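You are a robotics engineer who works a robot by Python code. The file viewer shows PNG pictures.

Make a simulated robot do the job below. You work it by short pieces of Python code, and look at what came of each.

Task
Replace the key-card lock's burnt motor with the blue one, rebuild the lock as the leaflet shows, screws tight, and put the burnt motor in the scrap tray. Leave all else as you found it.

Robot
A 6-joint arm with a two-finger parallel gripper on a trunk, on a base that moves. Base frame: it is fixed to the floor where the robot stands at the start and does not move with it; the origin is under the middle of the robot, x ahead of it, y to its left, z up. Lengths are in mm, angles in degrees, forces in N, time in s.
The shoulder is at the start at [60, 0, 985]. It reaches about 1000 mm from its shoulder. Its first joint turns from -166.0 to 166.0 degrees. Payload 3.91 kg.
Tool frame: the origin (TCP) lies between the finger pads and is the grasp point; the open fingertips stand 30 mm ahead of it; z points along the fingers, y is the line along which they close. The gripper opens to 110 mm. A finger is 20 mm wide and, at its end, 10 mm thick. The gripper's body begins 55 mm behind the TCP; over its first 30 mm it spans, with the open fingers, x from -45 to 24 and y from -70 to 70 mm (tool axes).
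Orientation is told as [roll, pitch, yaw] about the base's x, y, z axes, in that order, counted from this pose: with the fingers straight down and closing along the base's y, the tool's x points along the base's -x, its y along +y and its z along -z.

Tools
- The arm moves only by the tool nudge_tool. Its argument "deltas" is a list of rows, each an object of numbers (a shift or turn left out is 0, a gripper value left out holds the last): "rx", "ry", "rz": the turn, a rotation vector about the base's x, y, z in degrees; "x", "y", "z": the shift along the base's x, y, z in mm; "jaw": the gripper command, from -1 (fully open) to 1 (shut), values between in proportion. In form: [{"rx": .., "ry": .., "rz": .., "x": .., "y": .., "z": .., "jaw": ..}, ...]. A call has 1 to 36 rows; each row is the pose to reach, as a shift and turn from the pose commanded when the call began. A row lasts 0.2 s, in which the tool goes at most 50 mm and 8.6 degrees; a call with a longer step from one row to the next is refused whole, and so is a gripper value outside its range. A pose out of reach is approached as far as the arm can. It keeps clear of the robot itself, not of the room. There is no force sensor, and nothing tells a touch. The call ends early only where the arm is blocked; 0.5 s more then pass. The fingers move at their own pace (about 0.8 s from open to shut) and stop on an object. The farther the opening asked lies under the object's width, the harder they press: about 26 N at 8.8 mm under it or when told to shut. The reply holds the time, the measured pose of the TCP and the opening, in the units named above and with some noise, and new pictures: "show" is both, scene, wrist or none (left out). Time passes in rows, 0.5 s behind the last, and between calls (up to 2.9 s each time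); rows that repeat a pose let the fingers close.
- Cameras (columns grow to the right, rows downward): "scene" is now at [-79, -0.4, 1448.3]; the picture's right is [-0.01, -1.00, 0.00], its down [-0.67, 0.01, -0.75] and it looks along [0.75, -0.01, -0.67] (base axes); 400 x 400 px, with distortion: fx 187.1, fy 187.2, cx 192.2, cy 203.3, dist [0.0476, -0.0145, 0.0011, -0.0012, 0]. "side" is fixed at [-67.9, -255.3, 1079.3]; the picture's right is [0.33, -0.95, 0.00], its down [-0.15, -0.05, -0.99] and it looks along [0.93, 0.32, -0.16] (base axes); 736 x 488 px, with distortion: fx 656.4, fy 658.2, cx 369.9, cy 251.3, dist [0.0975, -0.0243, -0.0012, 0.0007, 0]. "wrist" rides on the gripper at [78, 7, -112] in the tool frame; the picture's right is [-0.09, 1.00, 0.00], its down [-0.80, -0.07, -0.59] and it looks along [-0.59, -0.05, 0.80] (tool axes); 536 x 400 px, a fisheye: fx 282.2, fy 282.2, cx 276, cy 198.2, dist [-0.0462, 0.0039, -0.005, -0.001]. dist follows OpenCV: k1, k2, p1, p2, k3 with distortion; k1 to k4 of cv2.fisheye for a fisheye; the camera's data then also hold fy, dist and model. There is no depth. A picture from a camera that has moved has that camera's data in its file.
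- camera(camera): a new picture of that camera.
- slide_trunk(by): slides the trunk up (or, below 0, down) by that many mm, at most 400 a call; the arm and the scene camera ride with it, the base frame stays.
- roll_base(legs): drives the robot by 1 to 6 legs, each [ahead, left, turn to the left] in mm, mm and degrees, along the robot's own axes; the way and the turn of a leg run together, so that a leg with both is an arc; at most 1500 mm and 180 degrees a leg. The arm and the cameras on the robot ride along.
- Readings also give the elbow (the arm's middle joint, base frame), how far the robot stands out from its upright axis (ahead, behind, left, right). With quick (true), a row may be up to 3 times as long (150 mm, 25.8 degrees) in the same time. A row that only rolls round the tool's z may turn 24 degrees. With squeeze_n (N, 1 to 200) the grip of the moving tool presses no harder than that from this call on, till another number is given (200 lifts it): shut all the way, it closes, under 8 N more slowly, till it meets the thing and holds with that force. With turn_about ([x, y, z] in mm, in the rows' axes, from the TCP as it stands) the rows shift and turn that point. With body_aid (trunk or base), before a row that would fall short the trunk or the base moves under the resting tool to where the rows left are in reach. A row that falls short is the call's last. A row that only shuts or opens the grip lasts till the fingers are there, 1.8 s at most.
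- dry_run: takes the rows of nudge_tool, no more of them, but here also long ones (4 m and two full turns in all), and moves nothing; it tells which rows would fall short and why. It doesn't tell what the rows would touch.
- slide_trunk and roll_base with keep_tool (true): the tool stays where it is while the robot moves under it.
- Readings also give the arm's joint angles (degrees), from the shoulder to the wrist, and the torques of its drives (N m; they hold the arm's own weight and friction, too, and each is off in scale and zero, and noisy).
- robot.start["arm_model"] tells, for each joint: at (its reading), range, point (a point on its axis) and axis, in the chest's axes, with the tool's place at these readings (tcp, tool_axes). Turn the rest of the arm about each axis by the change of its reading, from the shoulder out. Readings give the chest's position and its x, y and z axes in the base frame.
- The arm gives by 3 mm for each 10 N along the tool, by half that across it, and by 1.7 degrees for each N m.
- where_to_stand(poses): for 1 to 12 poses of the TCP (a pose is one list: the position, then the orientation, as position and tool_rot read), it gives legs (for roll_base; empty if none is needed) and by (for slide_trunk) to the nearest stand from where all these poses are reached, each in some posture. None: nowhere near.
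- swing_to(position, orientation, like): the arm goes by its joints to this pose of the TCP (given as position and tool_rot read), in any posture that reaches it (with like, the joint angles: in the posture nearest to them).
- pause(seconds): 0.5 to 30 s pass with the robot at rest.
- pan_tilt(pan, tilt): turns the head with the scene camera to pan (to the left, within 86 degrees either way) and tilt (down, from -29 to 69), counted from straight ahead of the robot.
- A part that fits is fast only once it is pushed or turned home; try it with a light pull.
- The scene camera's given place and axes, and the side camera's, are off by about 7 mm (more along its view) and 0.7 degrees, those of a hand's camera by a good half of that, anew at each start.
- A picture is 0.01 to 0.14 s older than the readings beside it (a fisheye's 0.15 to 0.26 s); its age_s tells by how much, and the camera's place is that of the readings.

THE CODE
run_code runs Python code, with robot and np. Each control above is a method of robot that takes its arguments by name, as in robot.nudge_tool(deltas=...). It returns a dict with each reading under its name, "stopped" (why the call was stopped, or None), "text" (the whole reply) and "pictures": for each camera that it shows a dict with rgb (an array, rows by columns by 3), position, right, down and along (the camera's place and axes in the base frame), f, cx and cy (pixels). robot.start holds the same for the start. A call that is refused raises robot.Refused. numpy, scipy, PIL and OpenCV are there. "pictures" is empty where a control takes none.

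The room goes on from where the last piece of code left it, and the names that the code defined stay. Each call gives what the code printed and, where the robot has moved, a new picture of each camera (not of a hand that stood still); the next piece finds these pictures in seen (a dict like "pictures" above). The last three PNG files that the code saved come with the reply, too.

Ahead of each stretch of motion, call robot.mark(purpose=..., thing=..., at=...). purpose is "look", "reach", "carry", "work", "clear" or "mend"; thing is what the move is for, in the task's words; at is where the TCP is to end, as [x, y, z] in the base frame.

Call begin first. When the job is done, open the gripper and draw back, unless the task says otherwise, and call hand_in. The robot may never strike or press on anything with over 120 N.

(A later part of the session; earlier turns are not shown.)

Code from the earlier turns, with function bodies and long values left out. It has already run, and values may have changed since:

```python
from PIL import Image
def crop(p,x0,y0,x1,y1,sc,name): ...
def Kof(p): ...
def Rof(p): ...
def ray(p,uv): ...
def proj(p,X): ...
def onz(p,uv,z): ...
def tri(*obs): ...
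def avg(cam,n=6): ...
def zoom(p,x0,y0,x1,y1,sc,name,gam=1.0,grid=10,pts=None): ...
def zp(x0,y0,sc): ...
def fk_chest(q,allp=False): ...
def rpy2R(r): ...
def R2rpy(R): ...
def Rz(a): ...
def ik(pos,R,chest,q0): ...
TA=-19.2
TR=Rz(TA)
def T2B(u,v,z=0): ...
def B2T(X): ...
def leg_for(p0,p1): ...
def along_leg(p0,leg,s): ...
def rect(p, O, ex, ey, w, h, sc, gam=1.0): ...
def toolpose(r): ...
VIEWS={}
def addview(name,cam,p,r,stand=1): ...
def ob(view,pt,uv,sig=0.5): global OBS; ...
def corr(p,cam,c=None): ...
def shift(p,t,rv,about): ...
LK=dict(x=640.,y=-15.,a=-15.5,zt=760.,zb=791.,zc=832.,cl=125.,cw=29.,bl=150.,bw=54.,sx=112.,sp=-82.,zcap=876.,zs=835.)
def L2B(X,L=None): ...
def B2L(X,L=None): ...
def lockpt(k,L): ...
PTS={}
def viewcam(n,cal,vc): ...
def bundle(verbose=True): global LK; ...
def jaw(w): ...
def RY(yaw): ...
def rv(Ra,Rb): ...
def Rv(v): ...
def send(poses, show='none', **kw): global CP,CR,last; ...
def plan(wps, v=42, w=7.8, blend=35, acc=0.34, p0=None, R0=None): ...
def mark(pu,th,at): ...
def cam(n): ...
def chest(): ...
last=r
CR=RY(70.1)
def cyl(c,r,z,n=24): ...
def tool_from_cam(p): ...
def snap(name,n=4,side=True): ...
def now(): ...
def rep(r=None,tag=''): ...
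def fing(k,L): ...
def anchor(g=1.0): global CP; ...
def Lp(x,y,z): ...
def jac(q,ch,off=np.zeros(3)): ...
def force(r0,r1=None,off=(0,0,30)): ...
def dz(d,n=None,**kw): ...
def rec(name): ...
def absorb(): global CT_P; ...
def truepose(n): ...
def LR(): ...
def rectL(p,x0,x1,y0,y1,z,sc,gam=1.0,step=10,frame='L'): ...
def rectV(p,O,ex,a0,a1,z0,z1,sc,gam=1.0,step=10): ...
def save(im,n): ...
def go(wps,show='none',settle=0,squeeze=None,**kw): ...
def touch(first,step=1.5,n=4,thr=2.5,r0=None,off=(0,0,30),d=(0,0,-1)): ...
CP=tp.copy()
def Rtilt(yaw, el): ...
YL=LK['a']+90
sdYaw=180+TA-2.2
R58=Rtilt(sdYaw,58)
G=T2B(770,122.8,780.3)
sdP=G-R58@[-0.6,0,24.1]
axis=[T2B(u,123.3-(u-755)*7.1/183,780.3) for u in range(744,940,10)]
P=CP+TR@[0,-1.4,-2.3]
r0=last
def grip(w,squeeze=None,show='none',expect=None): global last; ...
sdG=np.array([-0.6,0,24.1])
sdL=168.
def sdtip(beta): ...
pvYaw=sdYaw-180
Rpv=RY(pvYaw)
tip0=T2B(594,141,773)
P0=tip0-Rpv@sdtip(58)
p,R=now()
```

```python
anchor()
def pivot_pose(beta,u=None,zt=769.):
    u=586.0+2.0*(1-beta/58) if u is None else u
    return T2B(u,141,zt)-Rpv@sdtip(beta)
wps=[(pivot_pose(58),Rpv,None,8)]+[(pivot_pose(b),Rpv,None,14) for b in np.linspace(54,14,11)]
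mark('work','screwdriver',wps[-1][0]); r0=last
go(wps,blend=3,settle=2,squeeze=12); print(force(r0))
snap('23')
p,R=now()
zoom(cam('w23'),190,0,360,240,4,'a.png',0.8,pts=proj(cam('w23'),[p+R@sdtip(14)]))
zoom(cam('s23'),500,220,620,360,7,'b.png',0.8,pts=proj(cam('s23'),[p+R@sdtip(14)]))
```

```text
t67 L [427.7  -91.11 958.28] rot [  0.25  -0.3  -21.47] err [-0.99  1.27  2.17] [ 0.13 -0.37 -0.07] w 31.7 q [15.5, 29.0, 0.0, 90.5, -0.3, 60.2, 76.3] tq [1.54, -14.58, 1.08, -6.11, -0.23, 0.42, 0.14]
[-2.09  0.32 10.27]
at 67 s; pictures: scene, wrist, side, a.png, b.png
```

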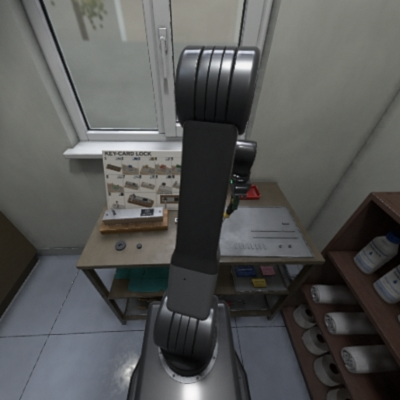

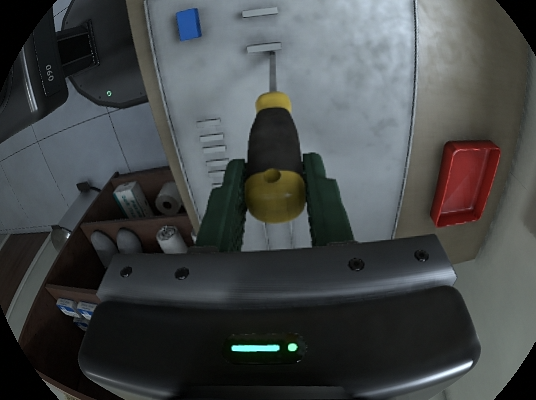

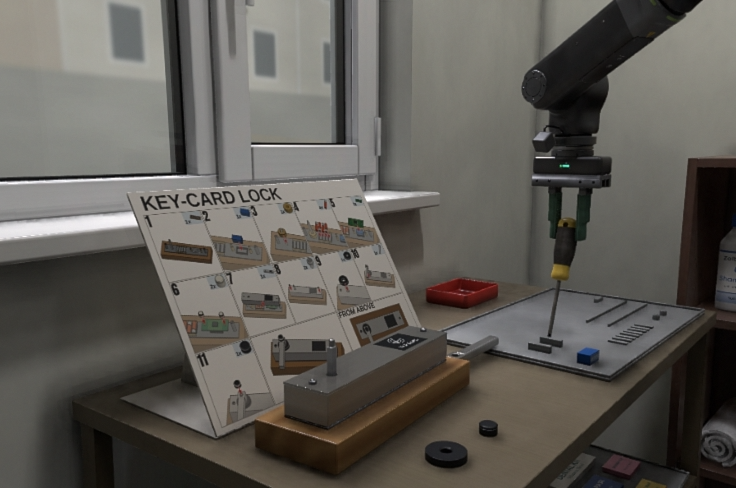

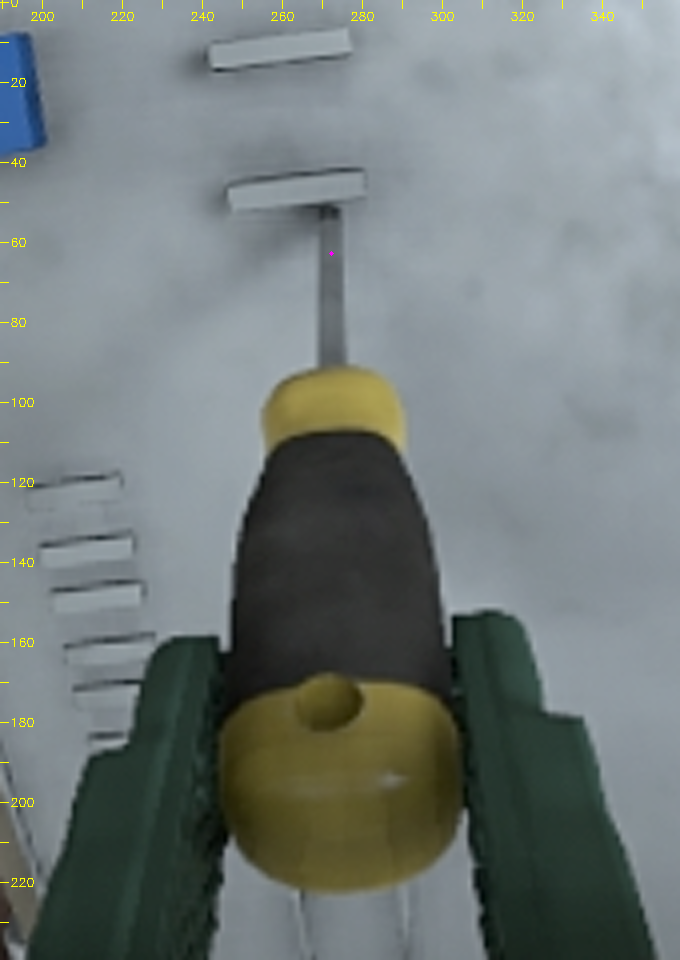

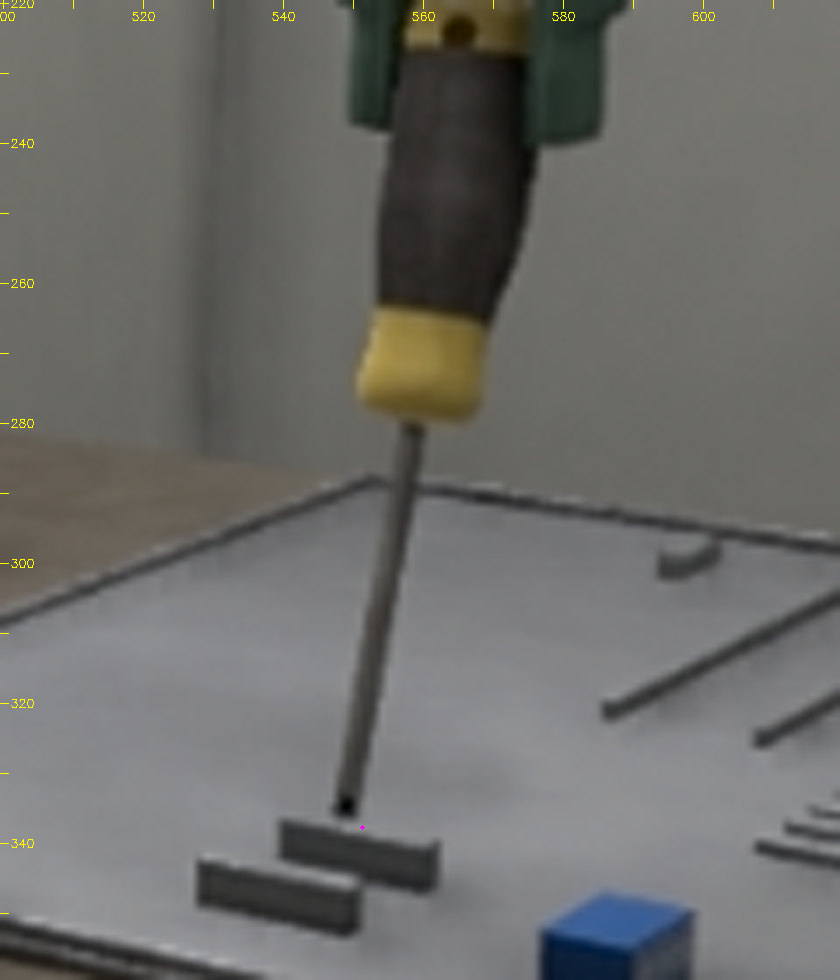

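```python
z=zp(190,0,4); z2=zp(500,220,7); z22=zp(500,260,8)
print('ribs now',B2T(onz(cam('w23'),[z(229,211),z(366,196),z(227,188),z(364,172),z(210,71),z(353,53),z(208,48),z(350,29)],774.5)))
print('ribs side now',B2T(onz(cam('s23'),[z2(281,858),z2(434,893),z2(198,904),z2(355,937)],764)))
print('ribs side before',B2T(onz(cam('s22'),[z22(343,642),z22(517,684),z22(253,692),z22(432,729)],764)))
p,R=truepose('w23')
def intool(X,n='w23'):
    p,R=truepose(n); return (np.array(X)-p)@R
def ray_y0(n,uv,y=0):
    c=cam(n); p,R=truepose(n); o=(c['position']-p)@R; d=ray(c,uv)@R; return o,d
for nm,(uw,us) in dict(neck=(z(333,380),z2(413,425)),tip=(z(330,212),z2(346,805))).items():
    X,e=tri((cam('w23'),uw),(cam('s23'),us)); print(nm,intool(X),B2T(X),e)
A=zoom(cam('s22'),430,270,730,390,4,'a.png',0.8); B=zoom(cam('s23'),430,270,730,390,4,'a.png',0.8); save(np.vstack([A,B]),'a.png')
zoom(cam('w23'),235,25,305,110,10,'b.png',0.8)
zoom(cam('s23'),520,170,610,300,7,'c.png',0.7)
```

```text
ribs now [[570.99 118.59 774.5 ]
 [572.07 153.88 774.5 ]
 [564.59 119.06 774.5 ]
 [565.43 154.22 774.5 ]
 [531.6  119.68 774.5 ]
 [532.3  155.72 774.5 ]
 [525.09 120.13 774.5 ]
 [525.5  155.86 774.5 ]]
ribs side now [[574.57 156.57 764.  ]
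 [571.09 119.14 764.  ]
 [530.17 156.71 764.  ]
 [529.75 120.28 764.  ]]
ribs side before [[589.47 158.36 764.  ]
 [584.18 120.09 764.  ]
 [546.26 158.4  764.  ]
 [545.84 121.72 764.  ]]
neck [27.88 -0.6  94.39] [598.8  141.24 863.74] [array([-1.8,  1.1]), array([-1. ,  0.1])]
tip [ 51.95   0.07 179.04] [575.24 143.22 778.97] [array([-1. ,  0.6]), array([-0.8, -0. ])]
at 67 s; pictures: a.png, b.png, c.png
```

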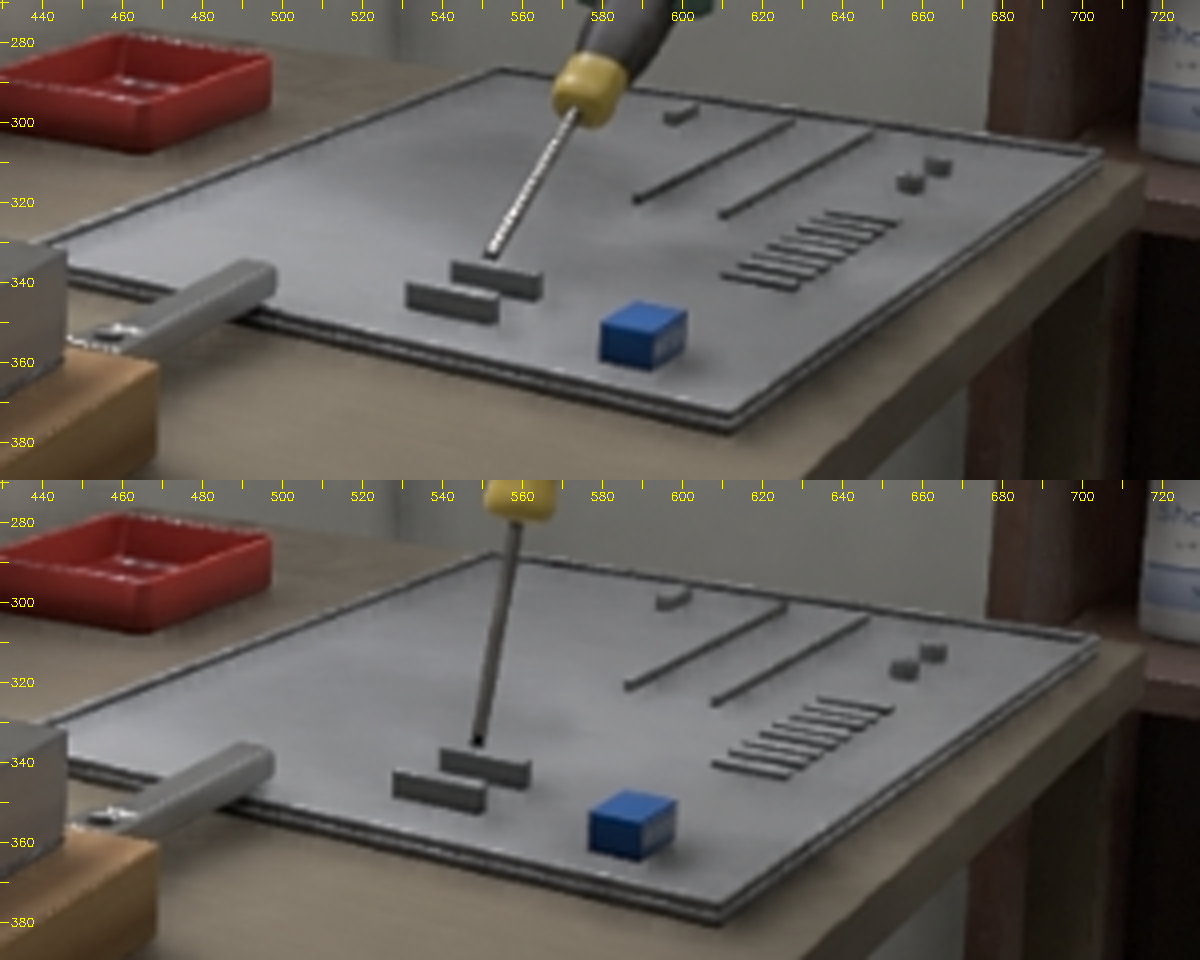

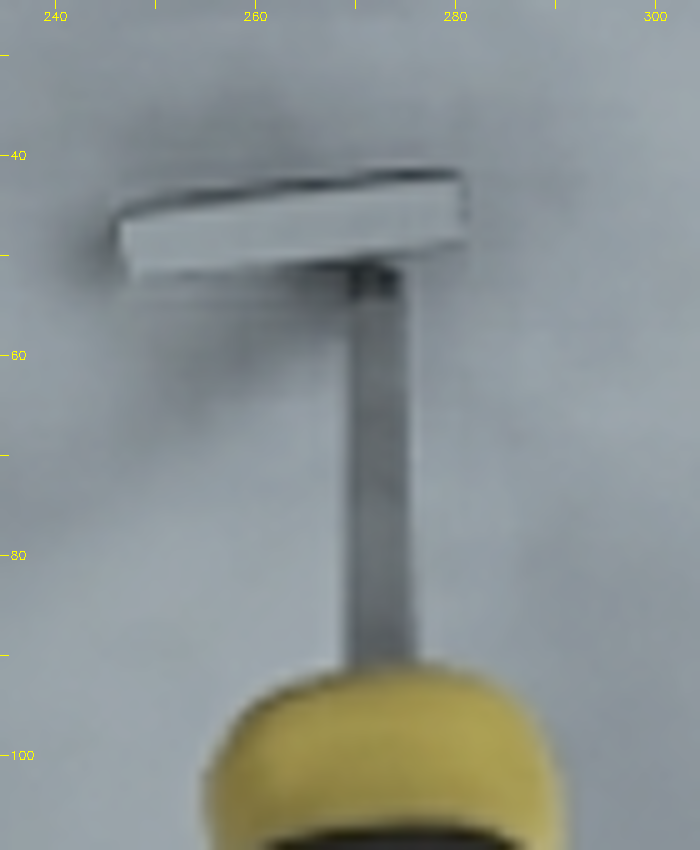

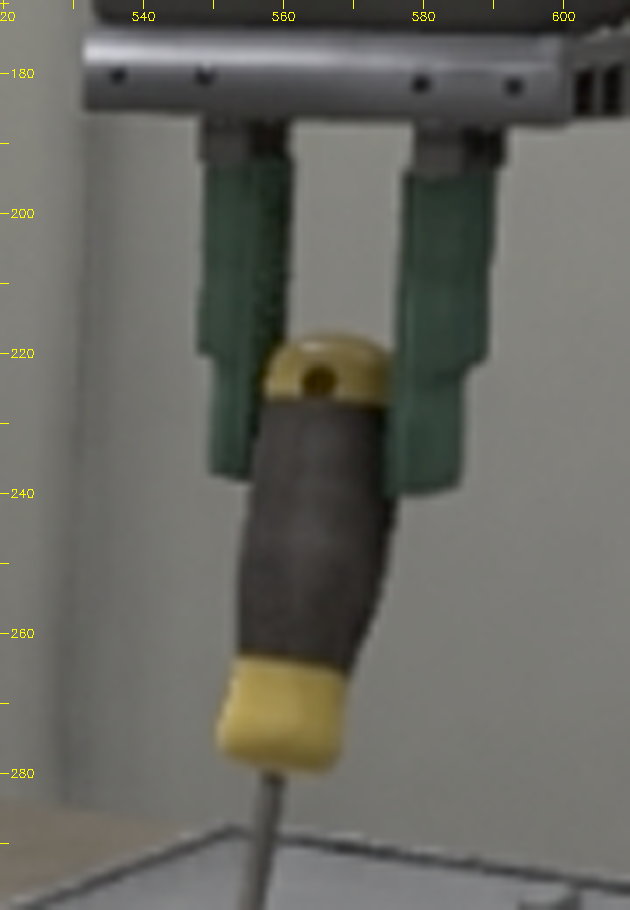

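```python
p,R=now(); pT=B2T(p); print(pT)
anchor()
b0=np.degrees(np.arcsin((pT[0]-574)/168)); print(b0)
wps=[]
for b in np.linspace(b0-4,2.2,4):
    wps.append((CP+Rpv@[168*(np.sin(np.radians(b0))-np.sin(np.radians(b))),0,0]+[0,0,168*(np.cos(np.radians(b))-np.cos(np.radians(b0)))-0.5],Rpv,None,9))
mark('work','screwdriver',wps[-1][0]); r0=last
go(wps,blend=3,settle=2,squeeze=8); print(force(r0))
snap('24')
zoom(cam('w24'),225,40,325,240,5,'a.png',0.8,pts=proj(cam('w24'),[now()[0]+now()[1]@[0,0,zz] for zz in(0,100,150,192)]))
zoom(cam('s24'),500,170,620,360,6,'b.png',0.8,pts=proj(cam('s24'),[now()[0]+now()[1]@[0,0,zz] for zz in(0,100,150,192)]))
```

```text
[626.18 140.33 958.28]
18.095005189903937
 t69 L [381.66 -86.39 965.32] rot [  0.33  -0.04 -21.41] err [-0.59  0.01 -0.64] [ 0.3  -0.16 -0.01] w 31.7 q [9.8, 26.8, 0.0, 92.6, 0.1, 60.3, 81.8] tq [1.96, -13.85, 1.02, -6.41, -0.39, 0.2, 0.13]
[-1.51 -0.5   1.51]
at 69 s; pictures: scene, wrist, side, a.png, b.png
```

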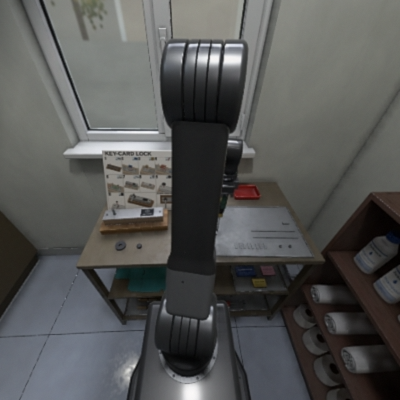

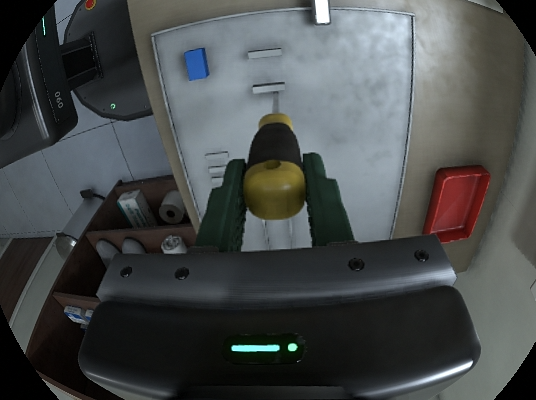

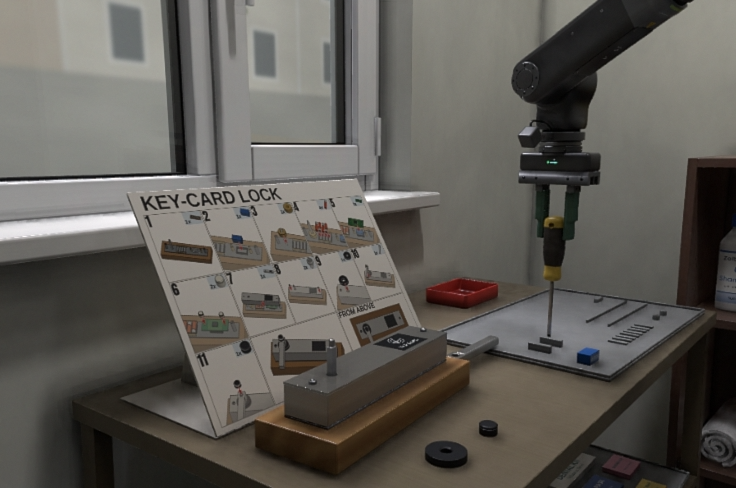

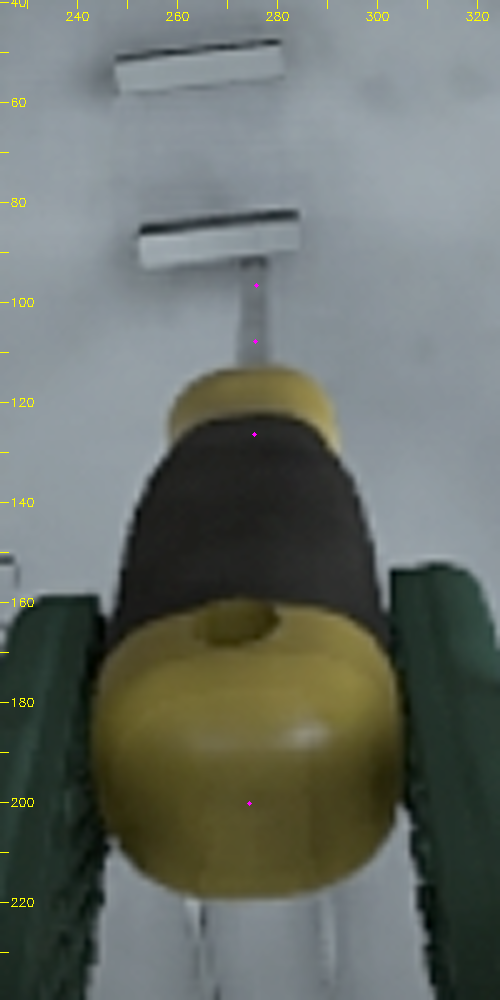

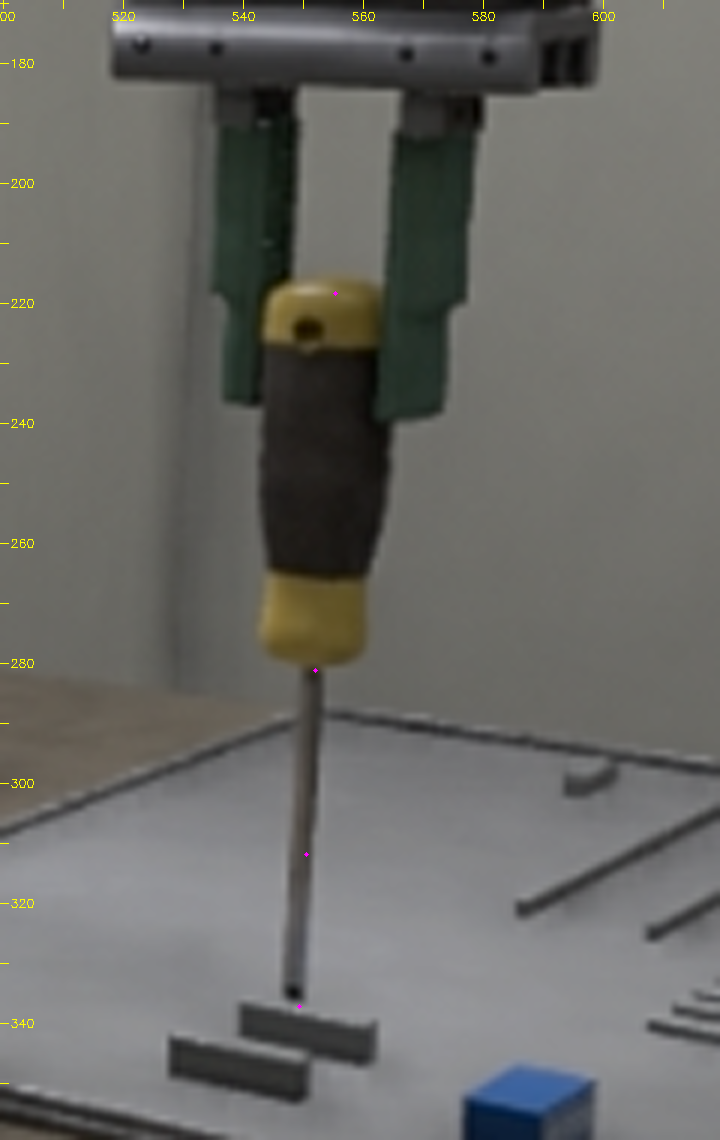

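```python
P=CP+Rpv@[6.3,0,0]
mark('work','screwdriver',P)
send([(CP+(P-CP)*.5,CR,None),(P,CR,None),(P,CR,None)]); rep()
snap('25')
send([(CP,CR,0)],squeeze_n=200)
s2B=Lp(LK['sx'],0,0); s1B=Lp(-LK['sx'],0,0)
Y0=-62.
tgt=s2B+[0,0,837+191+12]
print(ik(tgt,RY(Y0),chest(),last['joint angles']))
mark('carry','screwdriver',tgt)
go([(CP+Rpv@[-6,0,-25],CR,None,20),(T2B(560,145,1075),RY(-30)),(tgt+[0,0,30],RY(Y0)),(tgt,RY(Y0),None,12)],blend=30,settle=2)
snap('26')
p,R=now(); A=[p+R@[0,0,zz] for zz in(100,150,191)]
zoom(cam('w26'),240,60,320,140,10,'a.png',0.8,pts=proj(cam('w26'),A+[s2B+[0,0,836]]))
zoom(cam('s26'),395,270,455,345,12,'b.png',0.8,pts=proj(cam('s26'),A+[s2B+[0,0,836]]))
```

```text
t70 L [375.42 -85.79 965.07] rot [  0.16  -0.07 -21.53] err [-0.59 -0.07 -0.89] [ 0.12 -0.12 -0.13] w 31.8 q [9.0, 26.6, 0.0, 92.9, 0.0, 60.3, 82.7] tq [1.43, -14.07, 0.92, -6.68, -0.29, 0.08, 0.18]
(array([-22.67,  29.  ,   0.  ,  75.88,  -0.05,  75.15, 154.77]), np.float64(1.4555977645368423e-13))
 t74 L [ 117.82    0.17 1037.24] rot [ -0.16   0.21 -61.8 ] err [-0.14  0.22 -2.76] [0.11 0.24 0.2 ] w 31.1 q [-22.3, 28.9, 0.0, 76.2, 0.3, 74.7, 154.1] tq [2.13, -18.47, 1.45, -8.37, -0.99, 0.07, 0.15]
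at 74 s; pictures: scene, wrist, side, a.png, b.png
```

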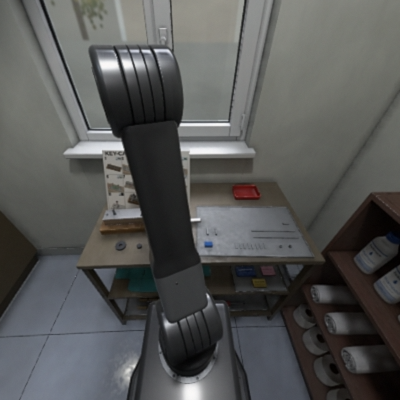

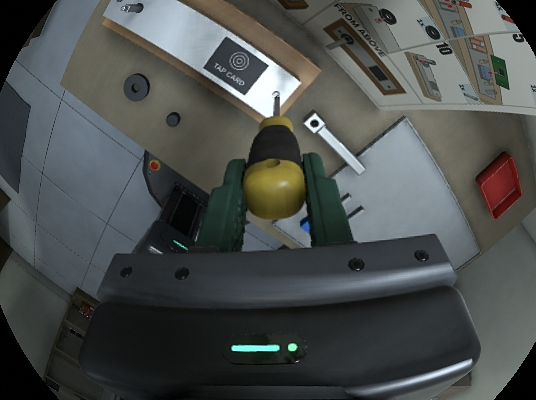

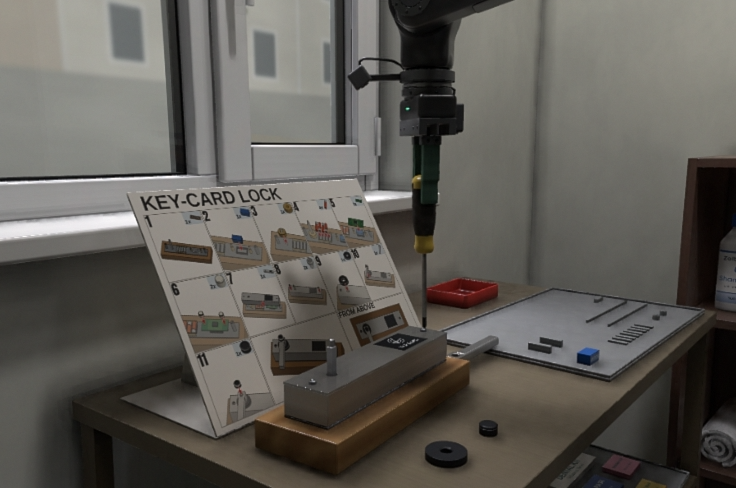

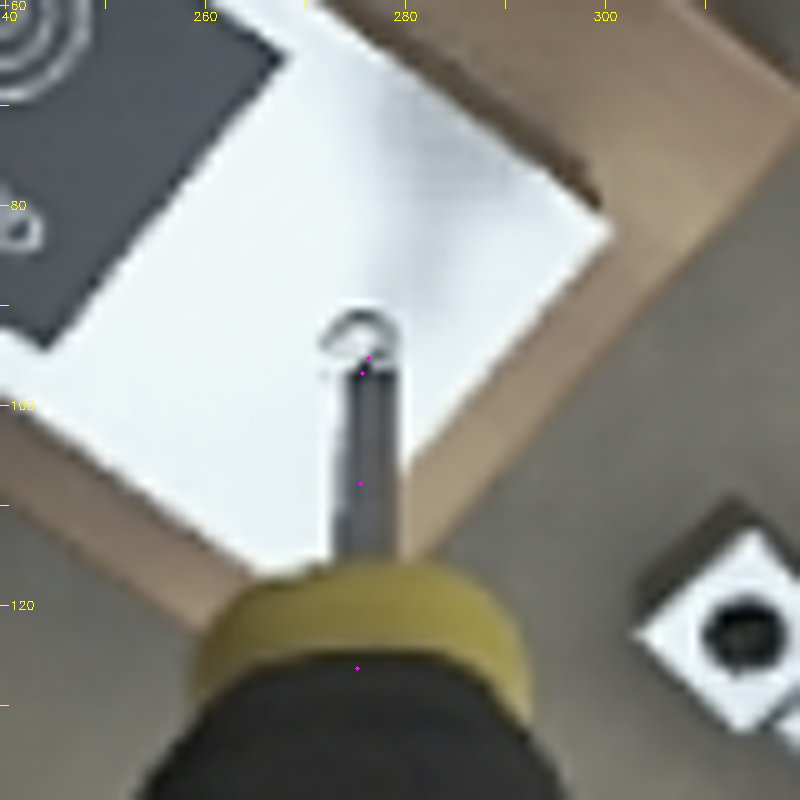

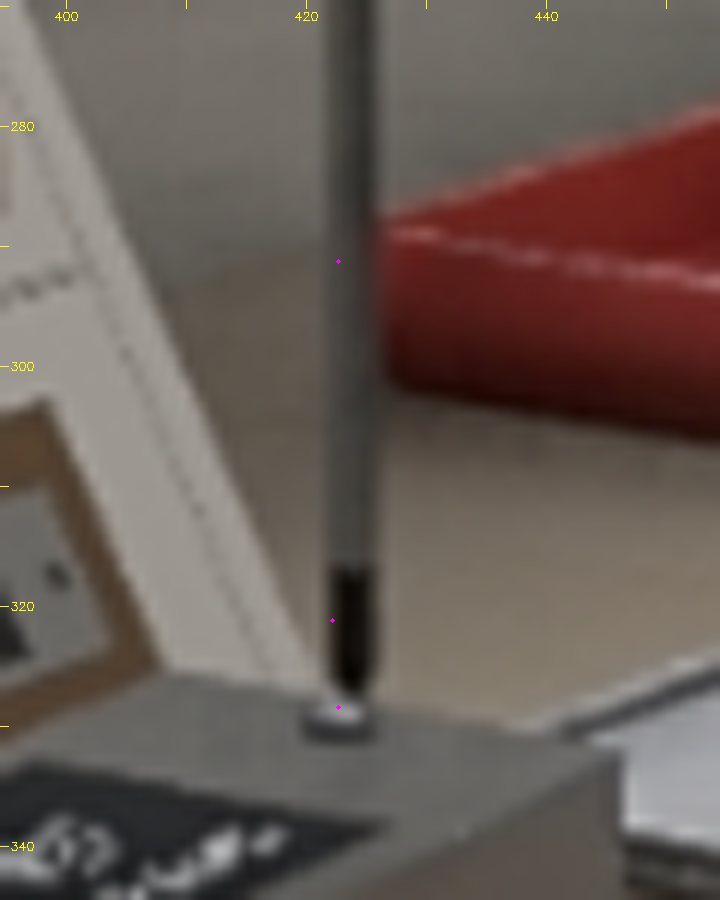

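```python
w26=avg('wrist',10); s26=avg('side',10); VIEWS['w26']['p']['rgb']=w26['rgb']; VIEWS['s26']['p']['rgb']=s26['rgb']
z=zp(240,60,10); z2=zp(395,270,12)
for k,uv in dict(cov11=(613,231),pad11=(286,55),pad10=(46,352)).items(): ob('w26',k,z(*uv),0.4)
zoom(cam('w26'),90,0,330,140,6,'a.png',1.0,pts=proj(cam('w26'),[lockpt(k,LK) for k in['cov00','cov01','cov10','cov11','blk00','blk01','blk10','blk11','s1']]+[PTS[k] for k in['pad00','pad01','pad10','pad11','pin']]))
X,e=tri((cam('w26'),z(368,358)),(cam('s26'),z2(350,698))); print('tip',intool(X,'w26'),B2L(X),e)
X,e=tri((cam('w26'),z(360,348)),(cam('s26'),z2(337,712))); print('head',intool(X,'w26'),B2L(X),e)
A=zoom(cam('w26'),265,83,289,107,24,'b.png',1.6,grid=5); B=zoom(cam('s26'),411,312,435,336,24,'b.png',0.7,grid=5); save(np.hstack([A,B]),'b.png')
ims=[zoom(cam(n),int(u)-10,int(v)-10,int(u)+10,int(v)+10,18,'c.png',0.8,grid=0) for n in['w3','w4','w15','w16'] for u,v in[proj(cam(n),lockpt('s1',LK))]]; save(np.hstack(ims),'c.png')
```

```text
tip [ -1.59   0.46 200.36] [118.35  -0.51 836.87] [array([-0.1,  0.6]), array([-0.5,  0.1])]
head [ -0.27  -0.3  201.62] [116.88  -0.07 835.62] [array([-0. ,  0.3]), array([-0.3,  0.1])]
at 74 s; pictures: a.png, b.png, c.png
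```

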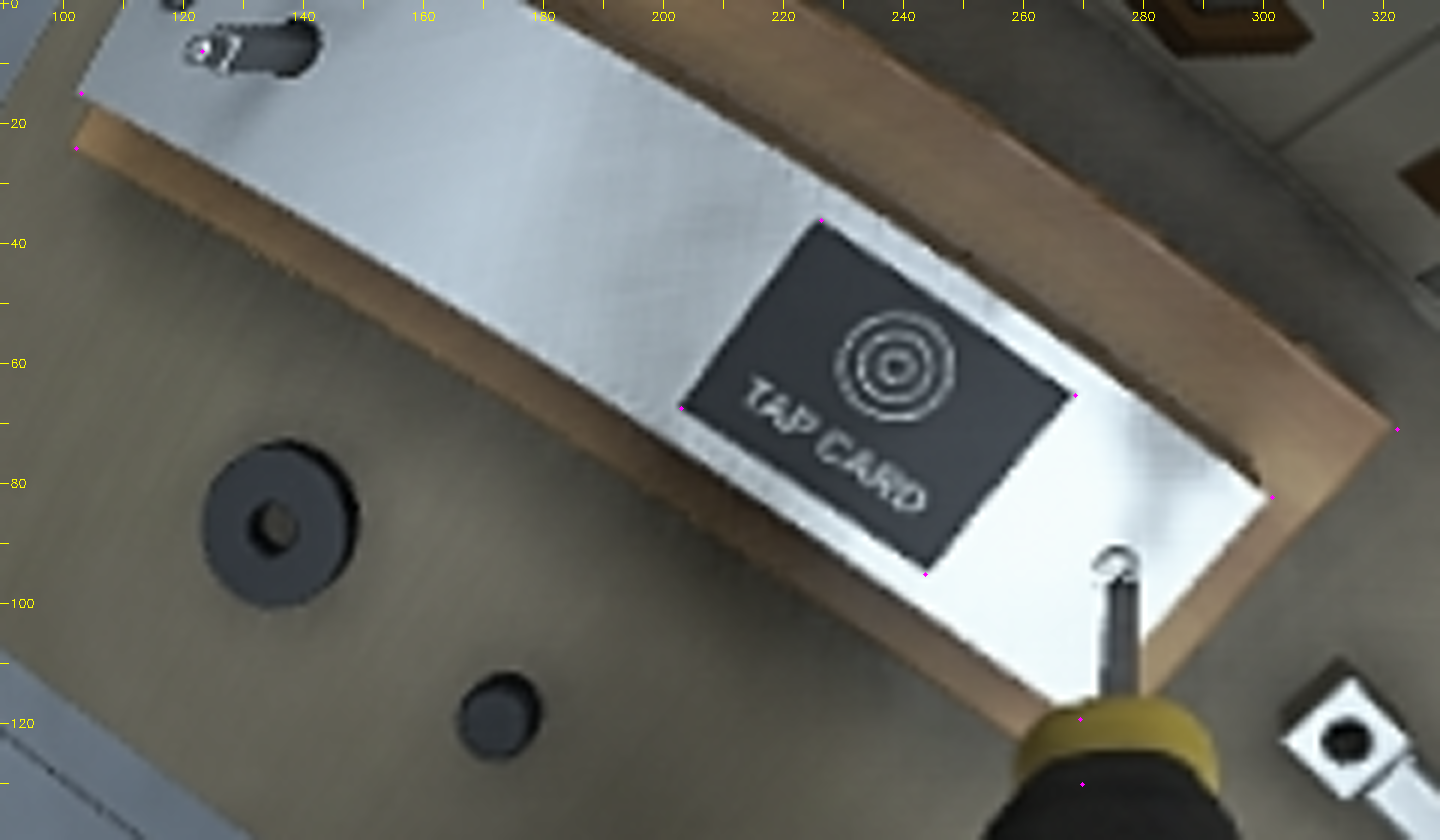

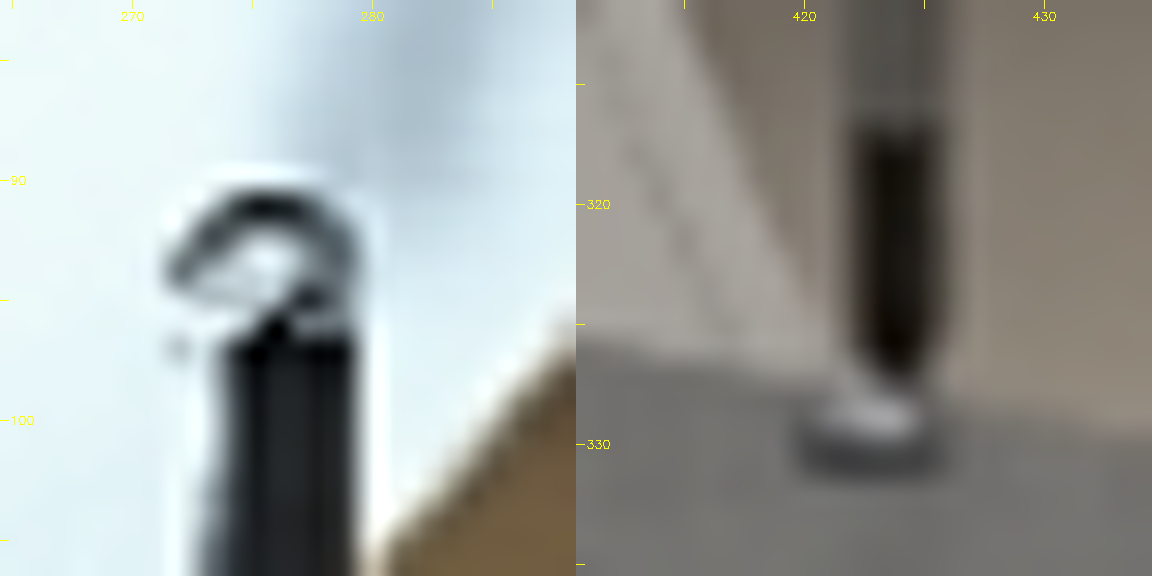

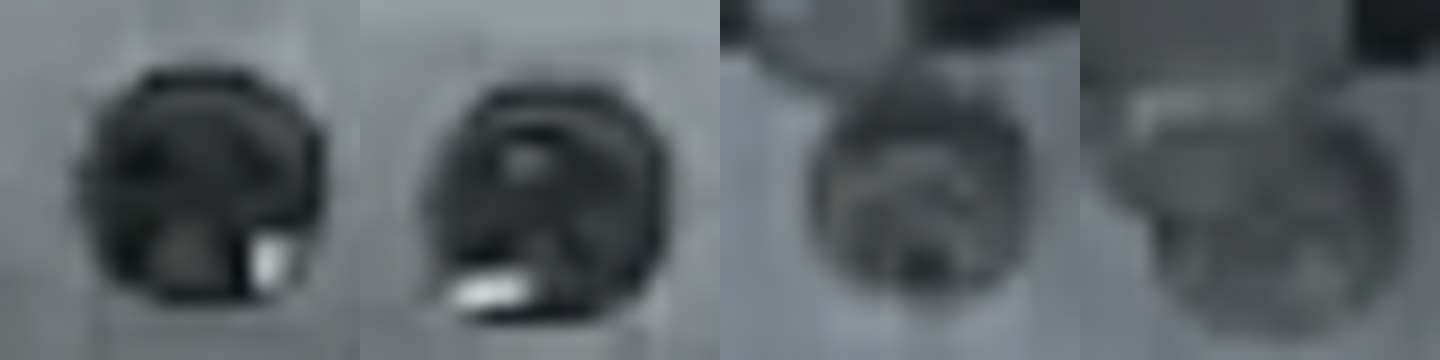

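```python
sdT=np.array([-1.6,0.5,200.4])
r0=last
P=CP+LR()@[-1.8,0.3,1.0]
mark('work','cover screw',P-[0,0,5])
send([(P,CR,None),(P,CR,None)]); rep(); print(force(r0,off=sdT)); rfree=last
snap('27')
touch(3.0,1.5,5,thr=5,r0=rfree,off=sdT); send([(CP,CR,None)]); rep(); print(force(rfree,off=sdT))
snap('28',8)
def tipview(ns,name,scr):
    rows=[]
    for n in ns:
        u,v=proj(cam('s'+n),scr+[0,0,838]).astype(int)
        A=zoom(cam('w'+n),264,82,288,106,16,name,1.4,grid=5); B=zoom(cam('s'+n),u-12,v-15,u+12,v+9,16,name,0.7,grid=5); rows.append(np.vstack([A,B]))
    save(np.hstack(rows),name)
tipview(['26','27','28'],'a.png',s2B)
```

```text
t75 L [ 117.63    0.34 1038.21] rot [ -0.11  -0.07 -61.7 ] err [ 1.37 -0.33 -2.79] [-0.11  0.07  0.3 ] w 31.1 q [-22.6, 29.0, 0.0, 75.9, 0.1, 75.2, 154.4] tq [1.77, -17.81, 0.59, -9.88, -1.02, -0.07, 0.23]
[ 0.13 -0.82  0.03]
  z 1035.7 cmd 1038.0 F [0.15 1.3  0.14]
  z 1034.4 cmd 1036.5 F [-0.31  1.1   4.06]
  z 1035.4 cmd 1035.0 F [-0.16  1.56  3.11]
  z 1035.2 cmd 1033.5 F [-0.01  0.81 11.14]
 t77 L [ 115.86   -0.21 1035.21] rot [  0.13   0.27 -61.66] err [-0.48 -0.4   1.71] [0.3  0.01 0.34] w 31.1 q [-22.6, 29.0, 0.0, 76.4, 0.1, 74.3, 154.4] tq [1.89, -12.83, 0.88, -5.28, -0.26, 0.17, 0.16]
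[ 0.09  0.84 10.57]
at 77 s; pictures: scene, wrist, side, a.png
```

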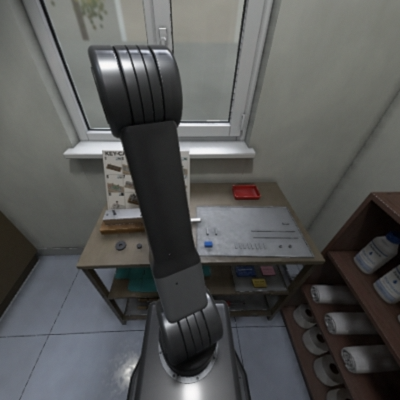

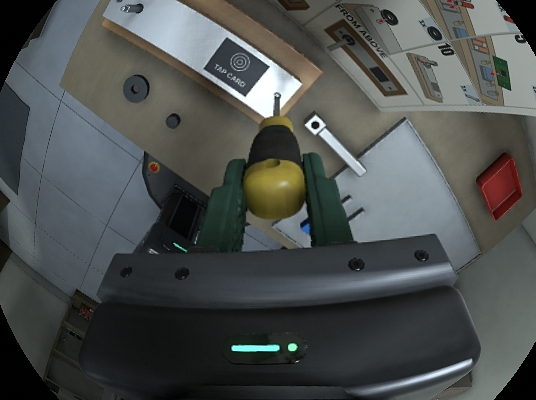

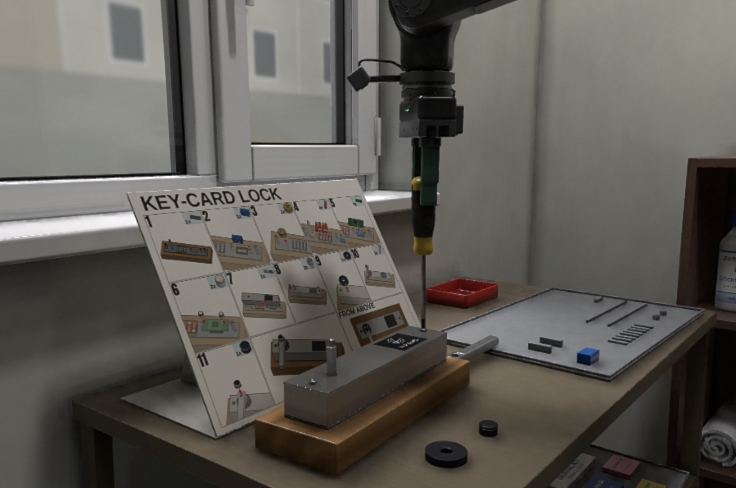

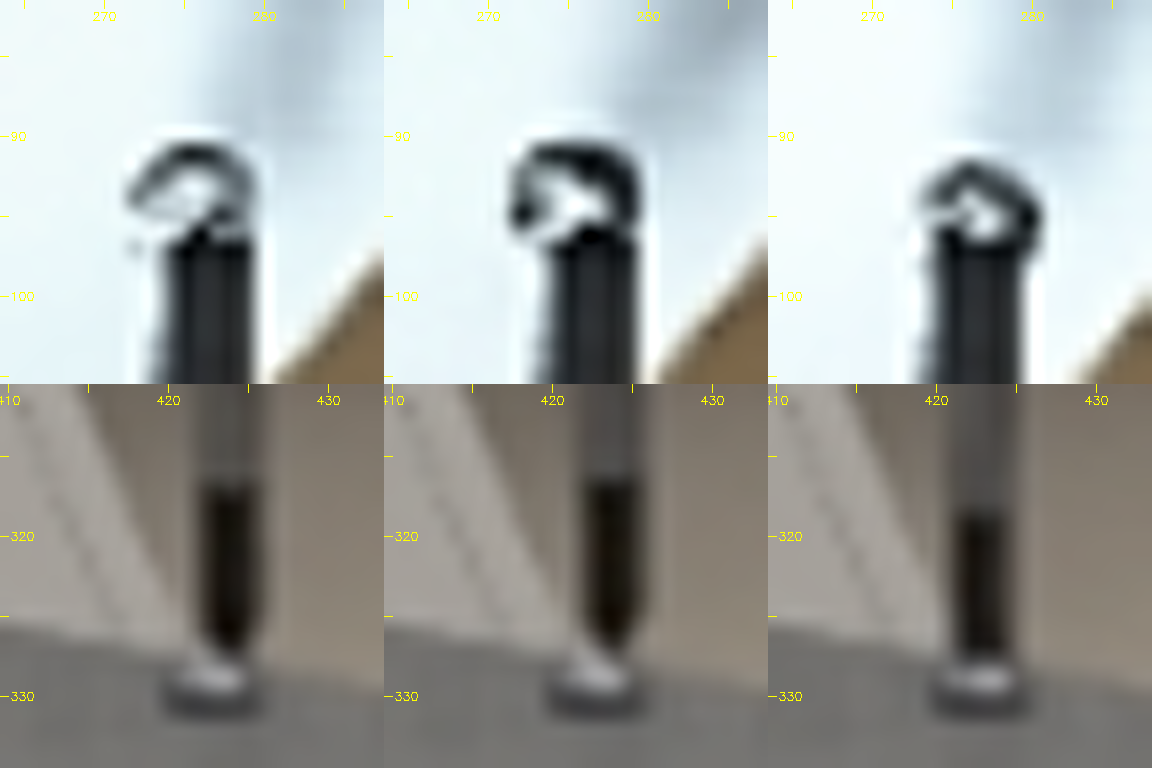

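```python
def twist_poses(deg,rise=0,step=8.4,tip=None,acc=0.4):
    tip=sdT if tip is None else tip
    N=1
    while True:
        sp=np.minimum(1,np.minimum(np.arange(1,N+1),np.arange(N,0,-1))*acc)
        if sp.sum()*step>=abs(deg): break
        N+=1
    f=np.cumsum(sp)/sp.sum(); c=CP+CR@tip
    return [(c+[0,0,rise*t]-Rz(deg*t)@CR@tip,Rz(deg*t)@CR,None) for t in f]
mark('work','cover screw',CP)
P=twist_poses(70,0.3,step=12)
try: send(P)
except robot.Refused as ex:
    print('refused',ex); send(twist_poses(70,0.3))
rep(); print(force(rfree,off=sdT))
snap('29',8); tipview(['28','29'],'a.png',s2B)
```

```text
t79 L [ 117.76   -3.08 1034.16] rot [0.27 0.   7.78] err [ 0.92 -1.78  0.36] [ 0.26  0.04 -0.22] w 31.1 q [-22.6, 28.8, 0.0, 76.9, 0.1, 74.1, 85.0] tq [2.03, -15.38, 1.33, -7.59, -0.65, 0.03, 0.13]
[-0.05  0.37  5.26]
at 79 s; pictures: scene, wrist, side, a.png
```

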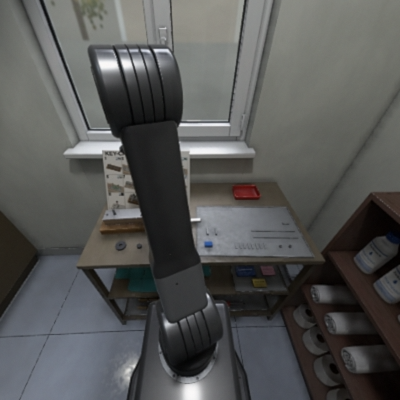

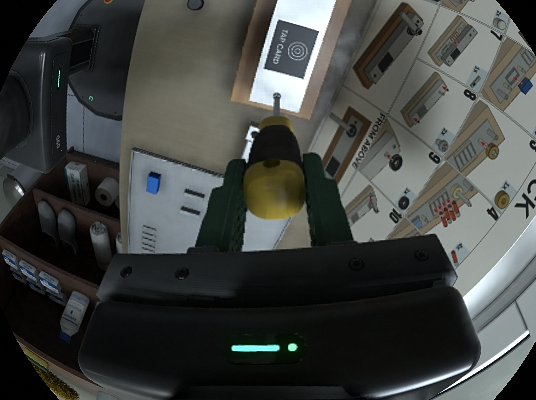

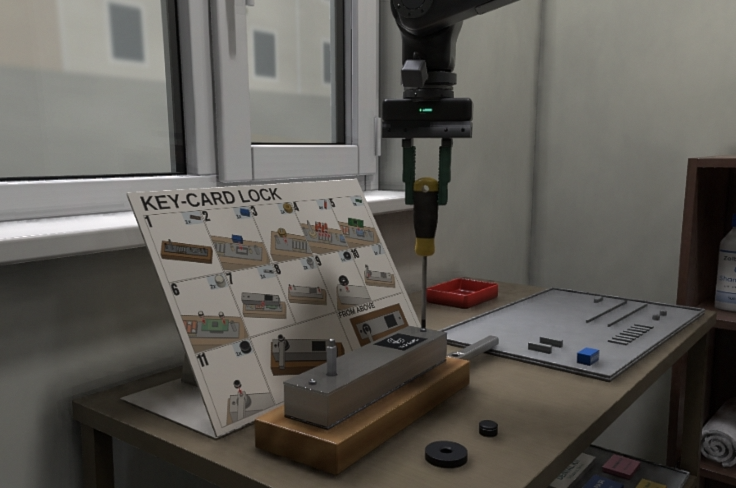

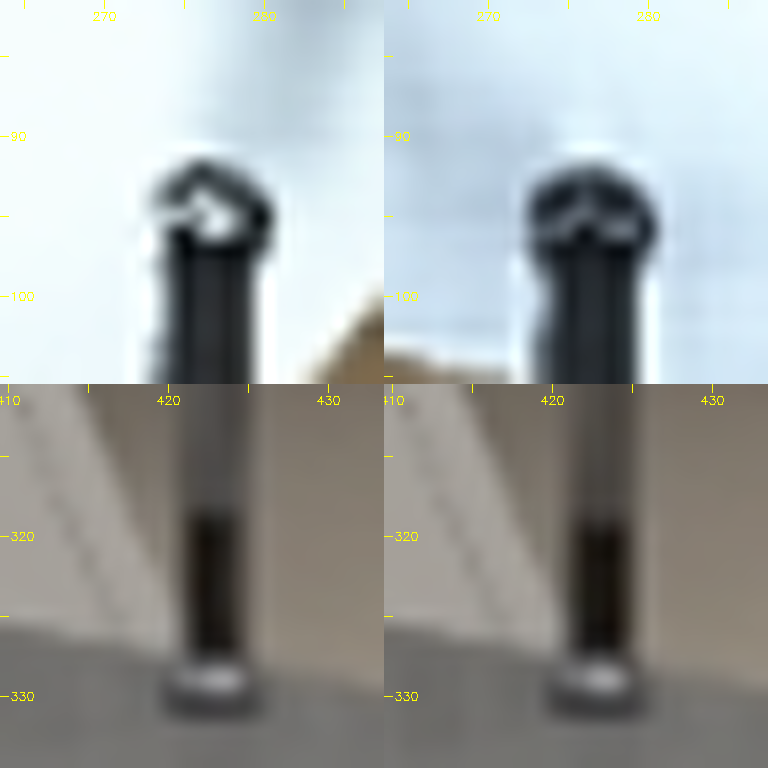

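```python
send(twist_poses(250,-0.5,step=18)); rep(); print(force(rfree,off=sdT))
snap('30',8); tipview(['28','29','30'],'a.png',s2B)
```

```text
t83 L [ 117.08    0.52 1035.2 ] rot [  -0.32    0.17 -102.  ] err [-0.15 -0.51  1.9 ] [ 0.24  0.27 -0.  ] w 31.1 q [-22.4, 29.2, 0.0, 76.2, 0.3, 74.3, -165.7] tq [2.42, -13.76, 0.87, -6.87, -0.5, 0.0, 0.13]
[-0.26  0.23  8.32]
at 83 s; pictures: scene, wrist, side, a.png
```

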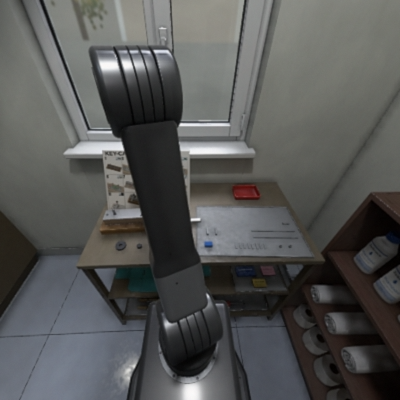

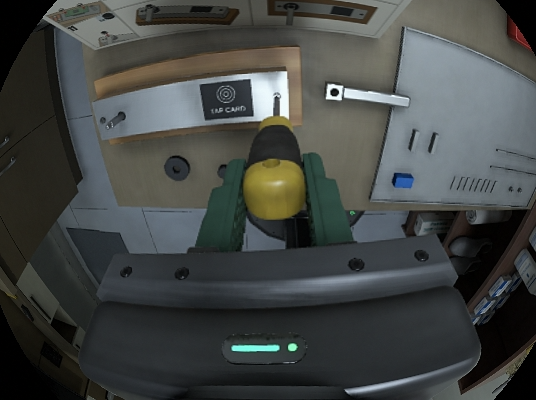

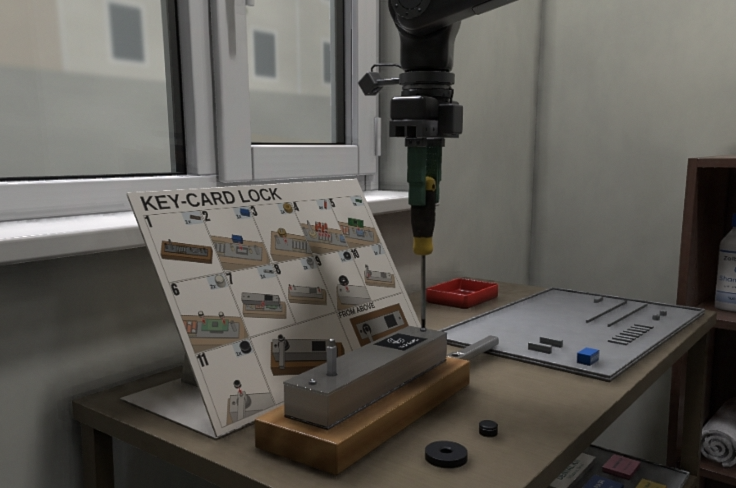

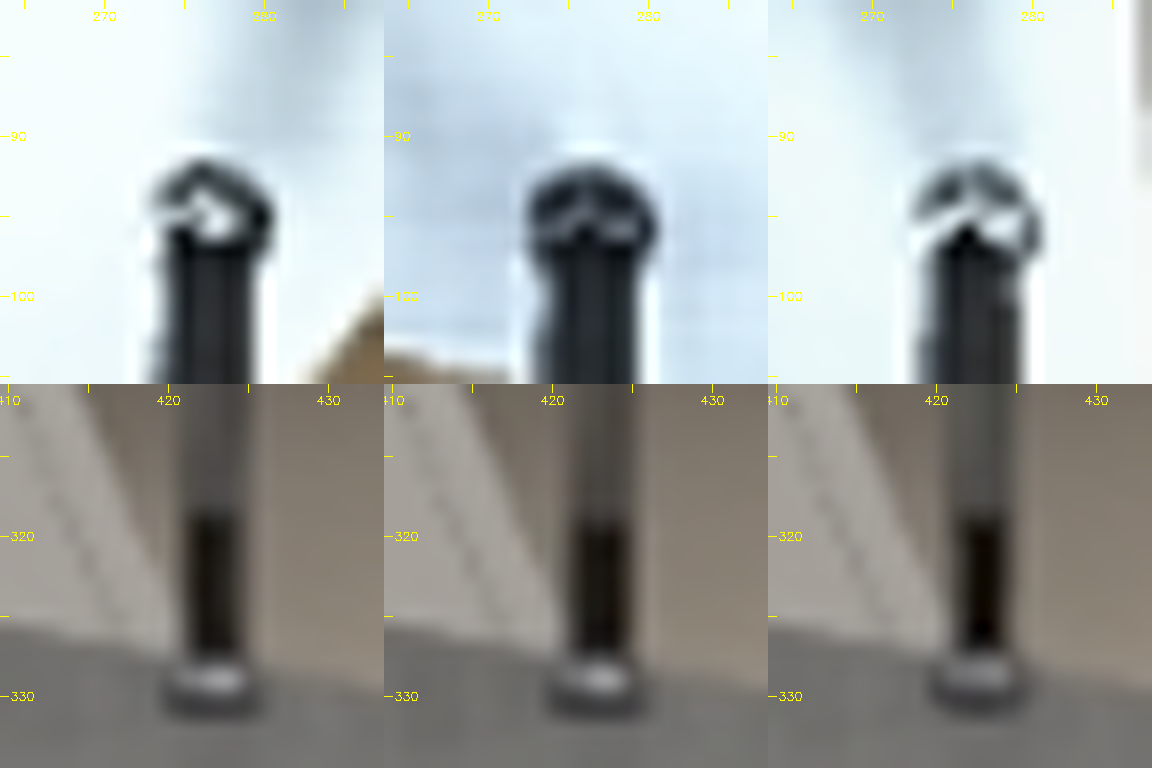

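```python
def seq(*parts):
    # parts: functions giving poses from the running commanded pose
    global CP,CR
    c0,r0_=CP.copy(),CR.copy(); out=[]
    for f in parts:
        P=f(); out+=P; CP,CR=np.array(P[-1][0],float),P[-1][1]
    CP,CR=c0,r0_; return out
def shiftp(d,n,w=None): return lambda:[(CP+np.array(d,float)*(i+1)/n,CR,w) for i in range(n)]
def tw(deg,rise=0,step=22): return lambda:twist_poses(deg,rise,step,acc=0.5)
def holdp(n): return lambda:[(CP,CR,None)]*n
send(seq(shiftp([0,0,8],2),holdp(1),tw(-270),holdp(1))); rep(); print(force(rfree,off=sdT))
snap('31',8); tipview(['26','30','31'],'a.png',s2B)
```

```text
t87 L [ 116.28   -0.2  1039.76] rot [ -0.14  -0.03 -11.99] err [ 0.41  0.83 -1.54] [-0.14  0.    0.01] w 31.1 q [-22.7, 28.8, 0.0, 76.1, 0.0, 75.3, 104.7] tq [1.68, -18.03, 1.21, -9.76, -1.02, -0.01, 0.21]
[ 0.07  0.2  -0.35]
at 87 s; pictures: scene, wrist, side, a.png
```

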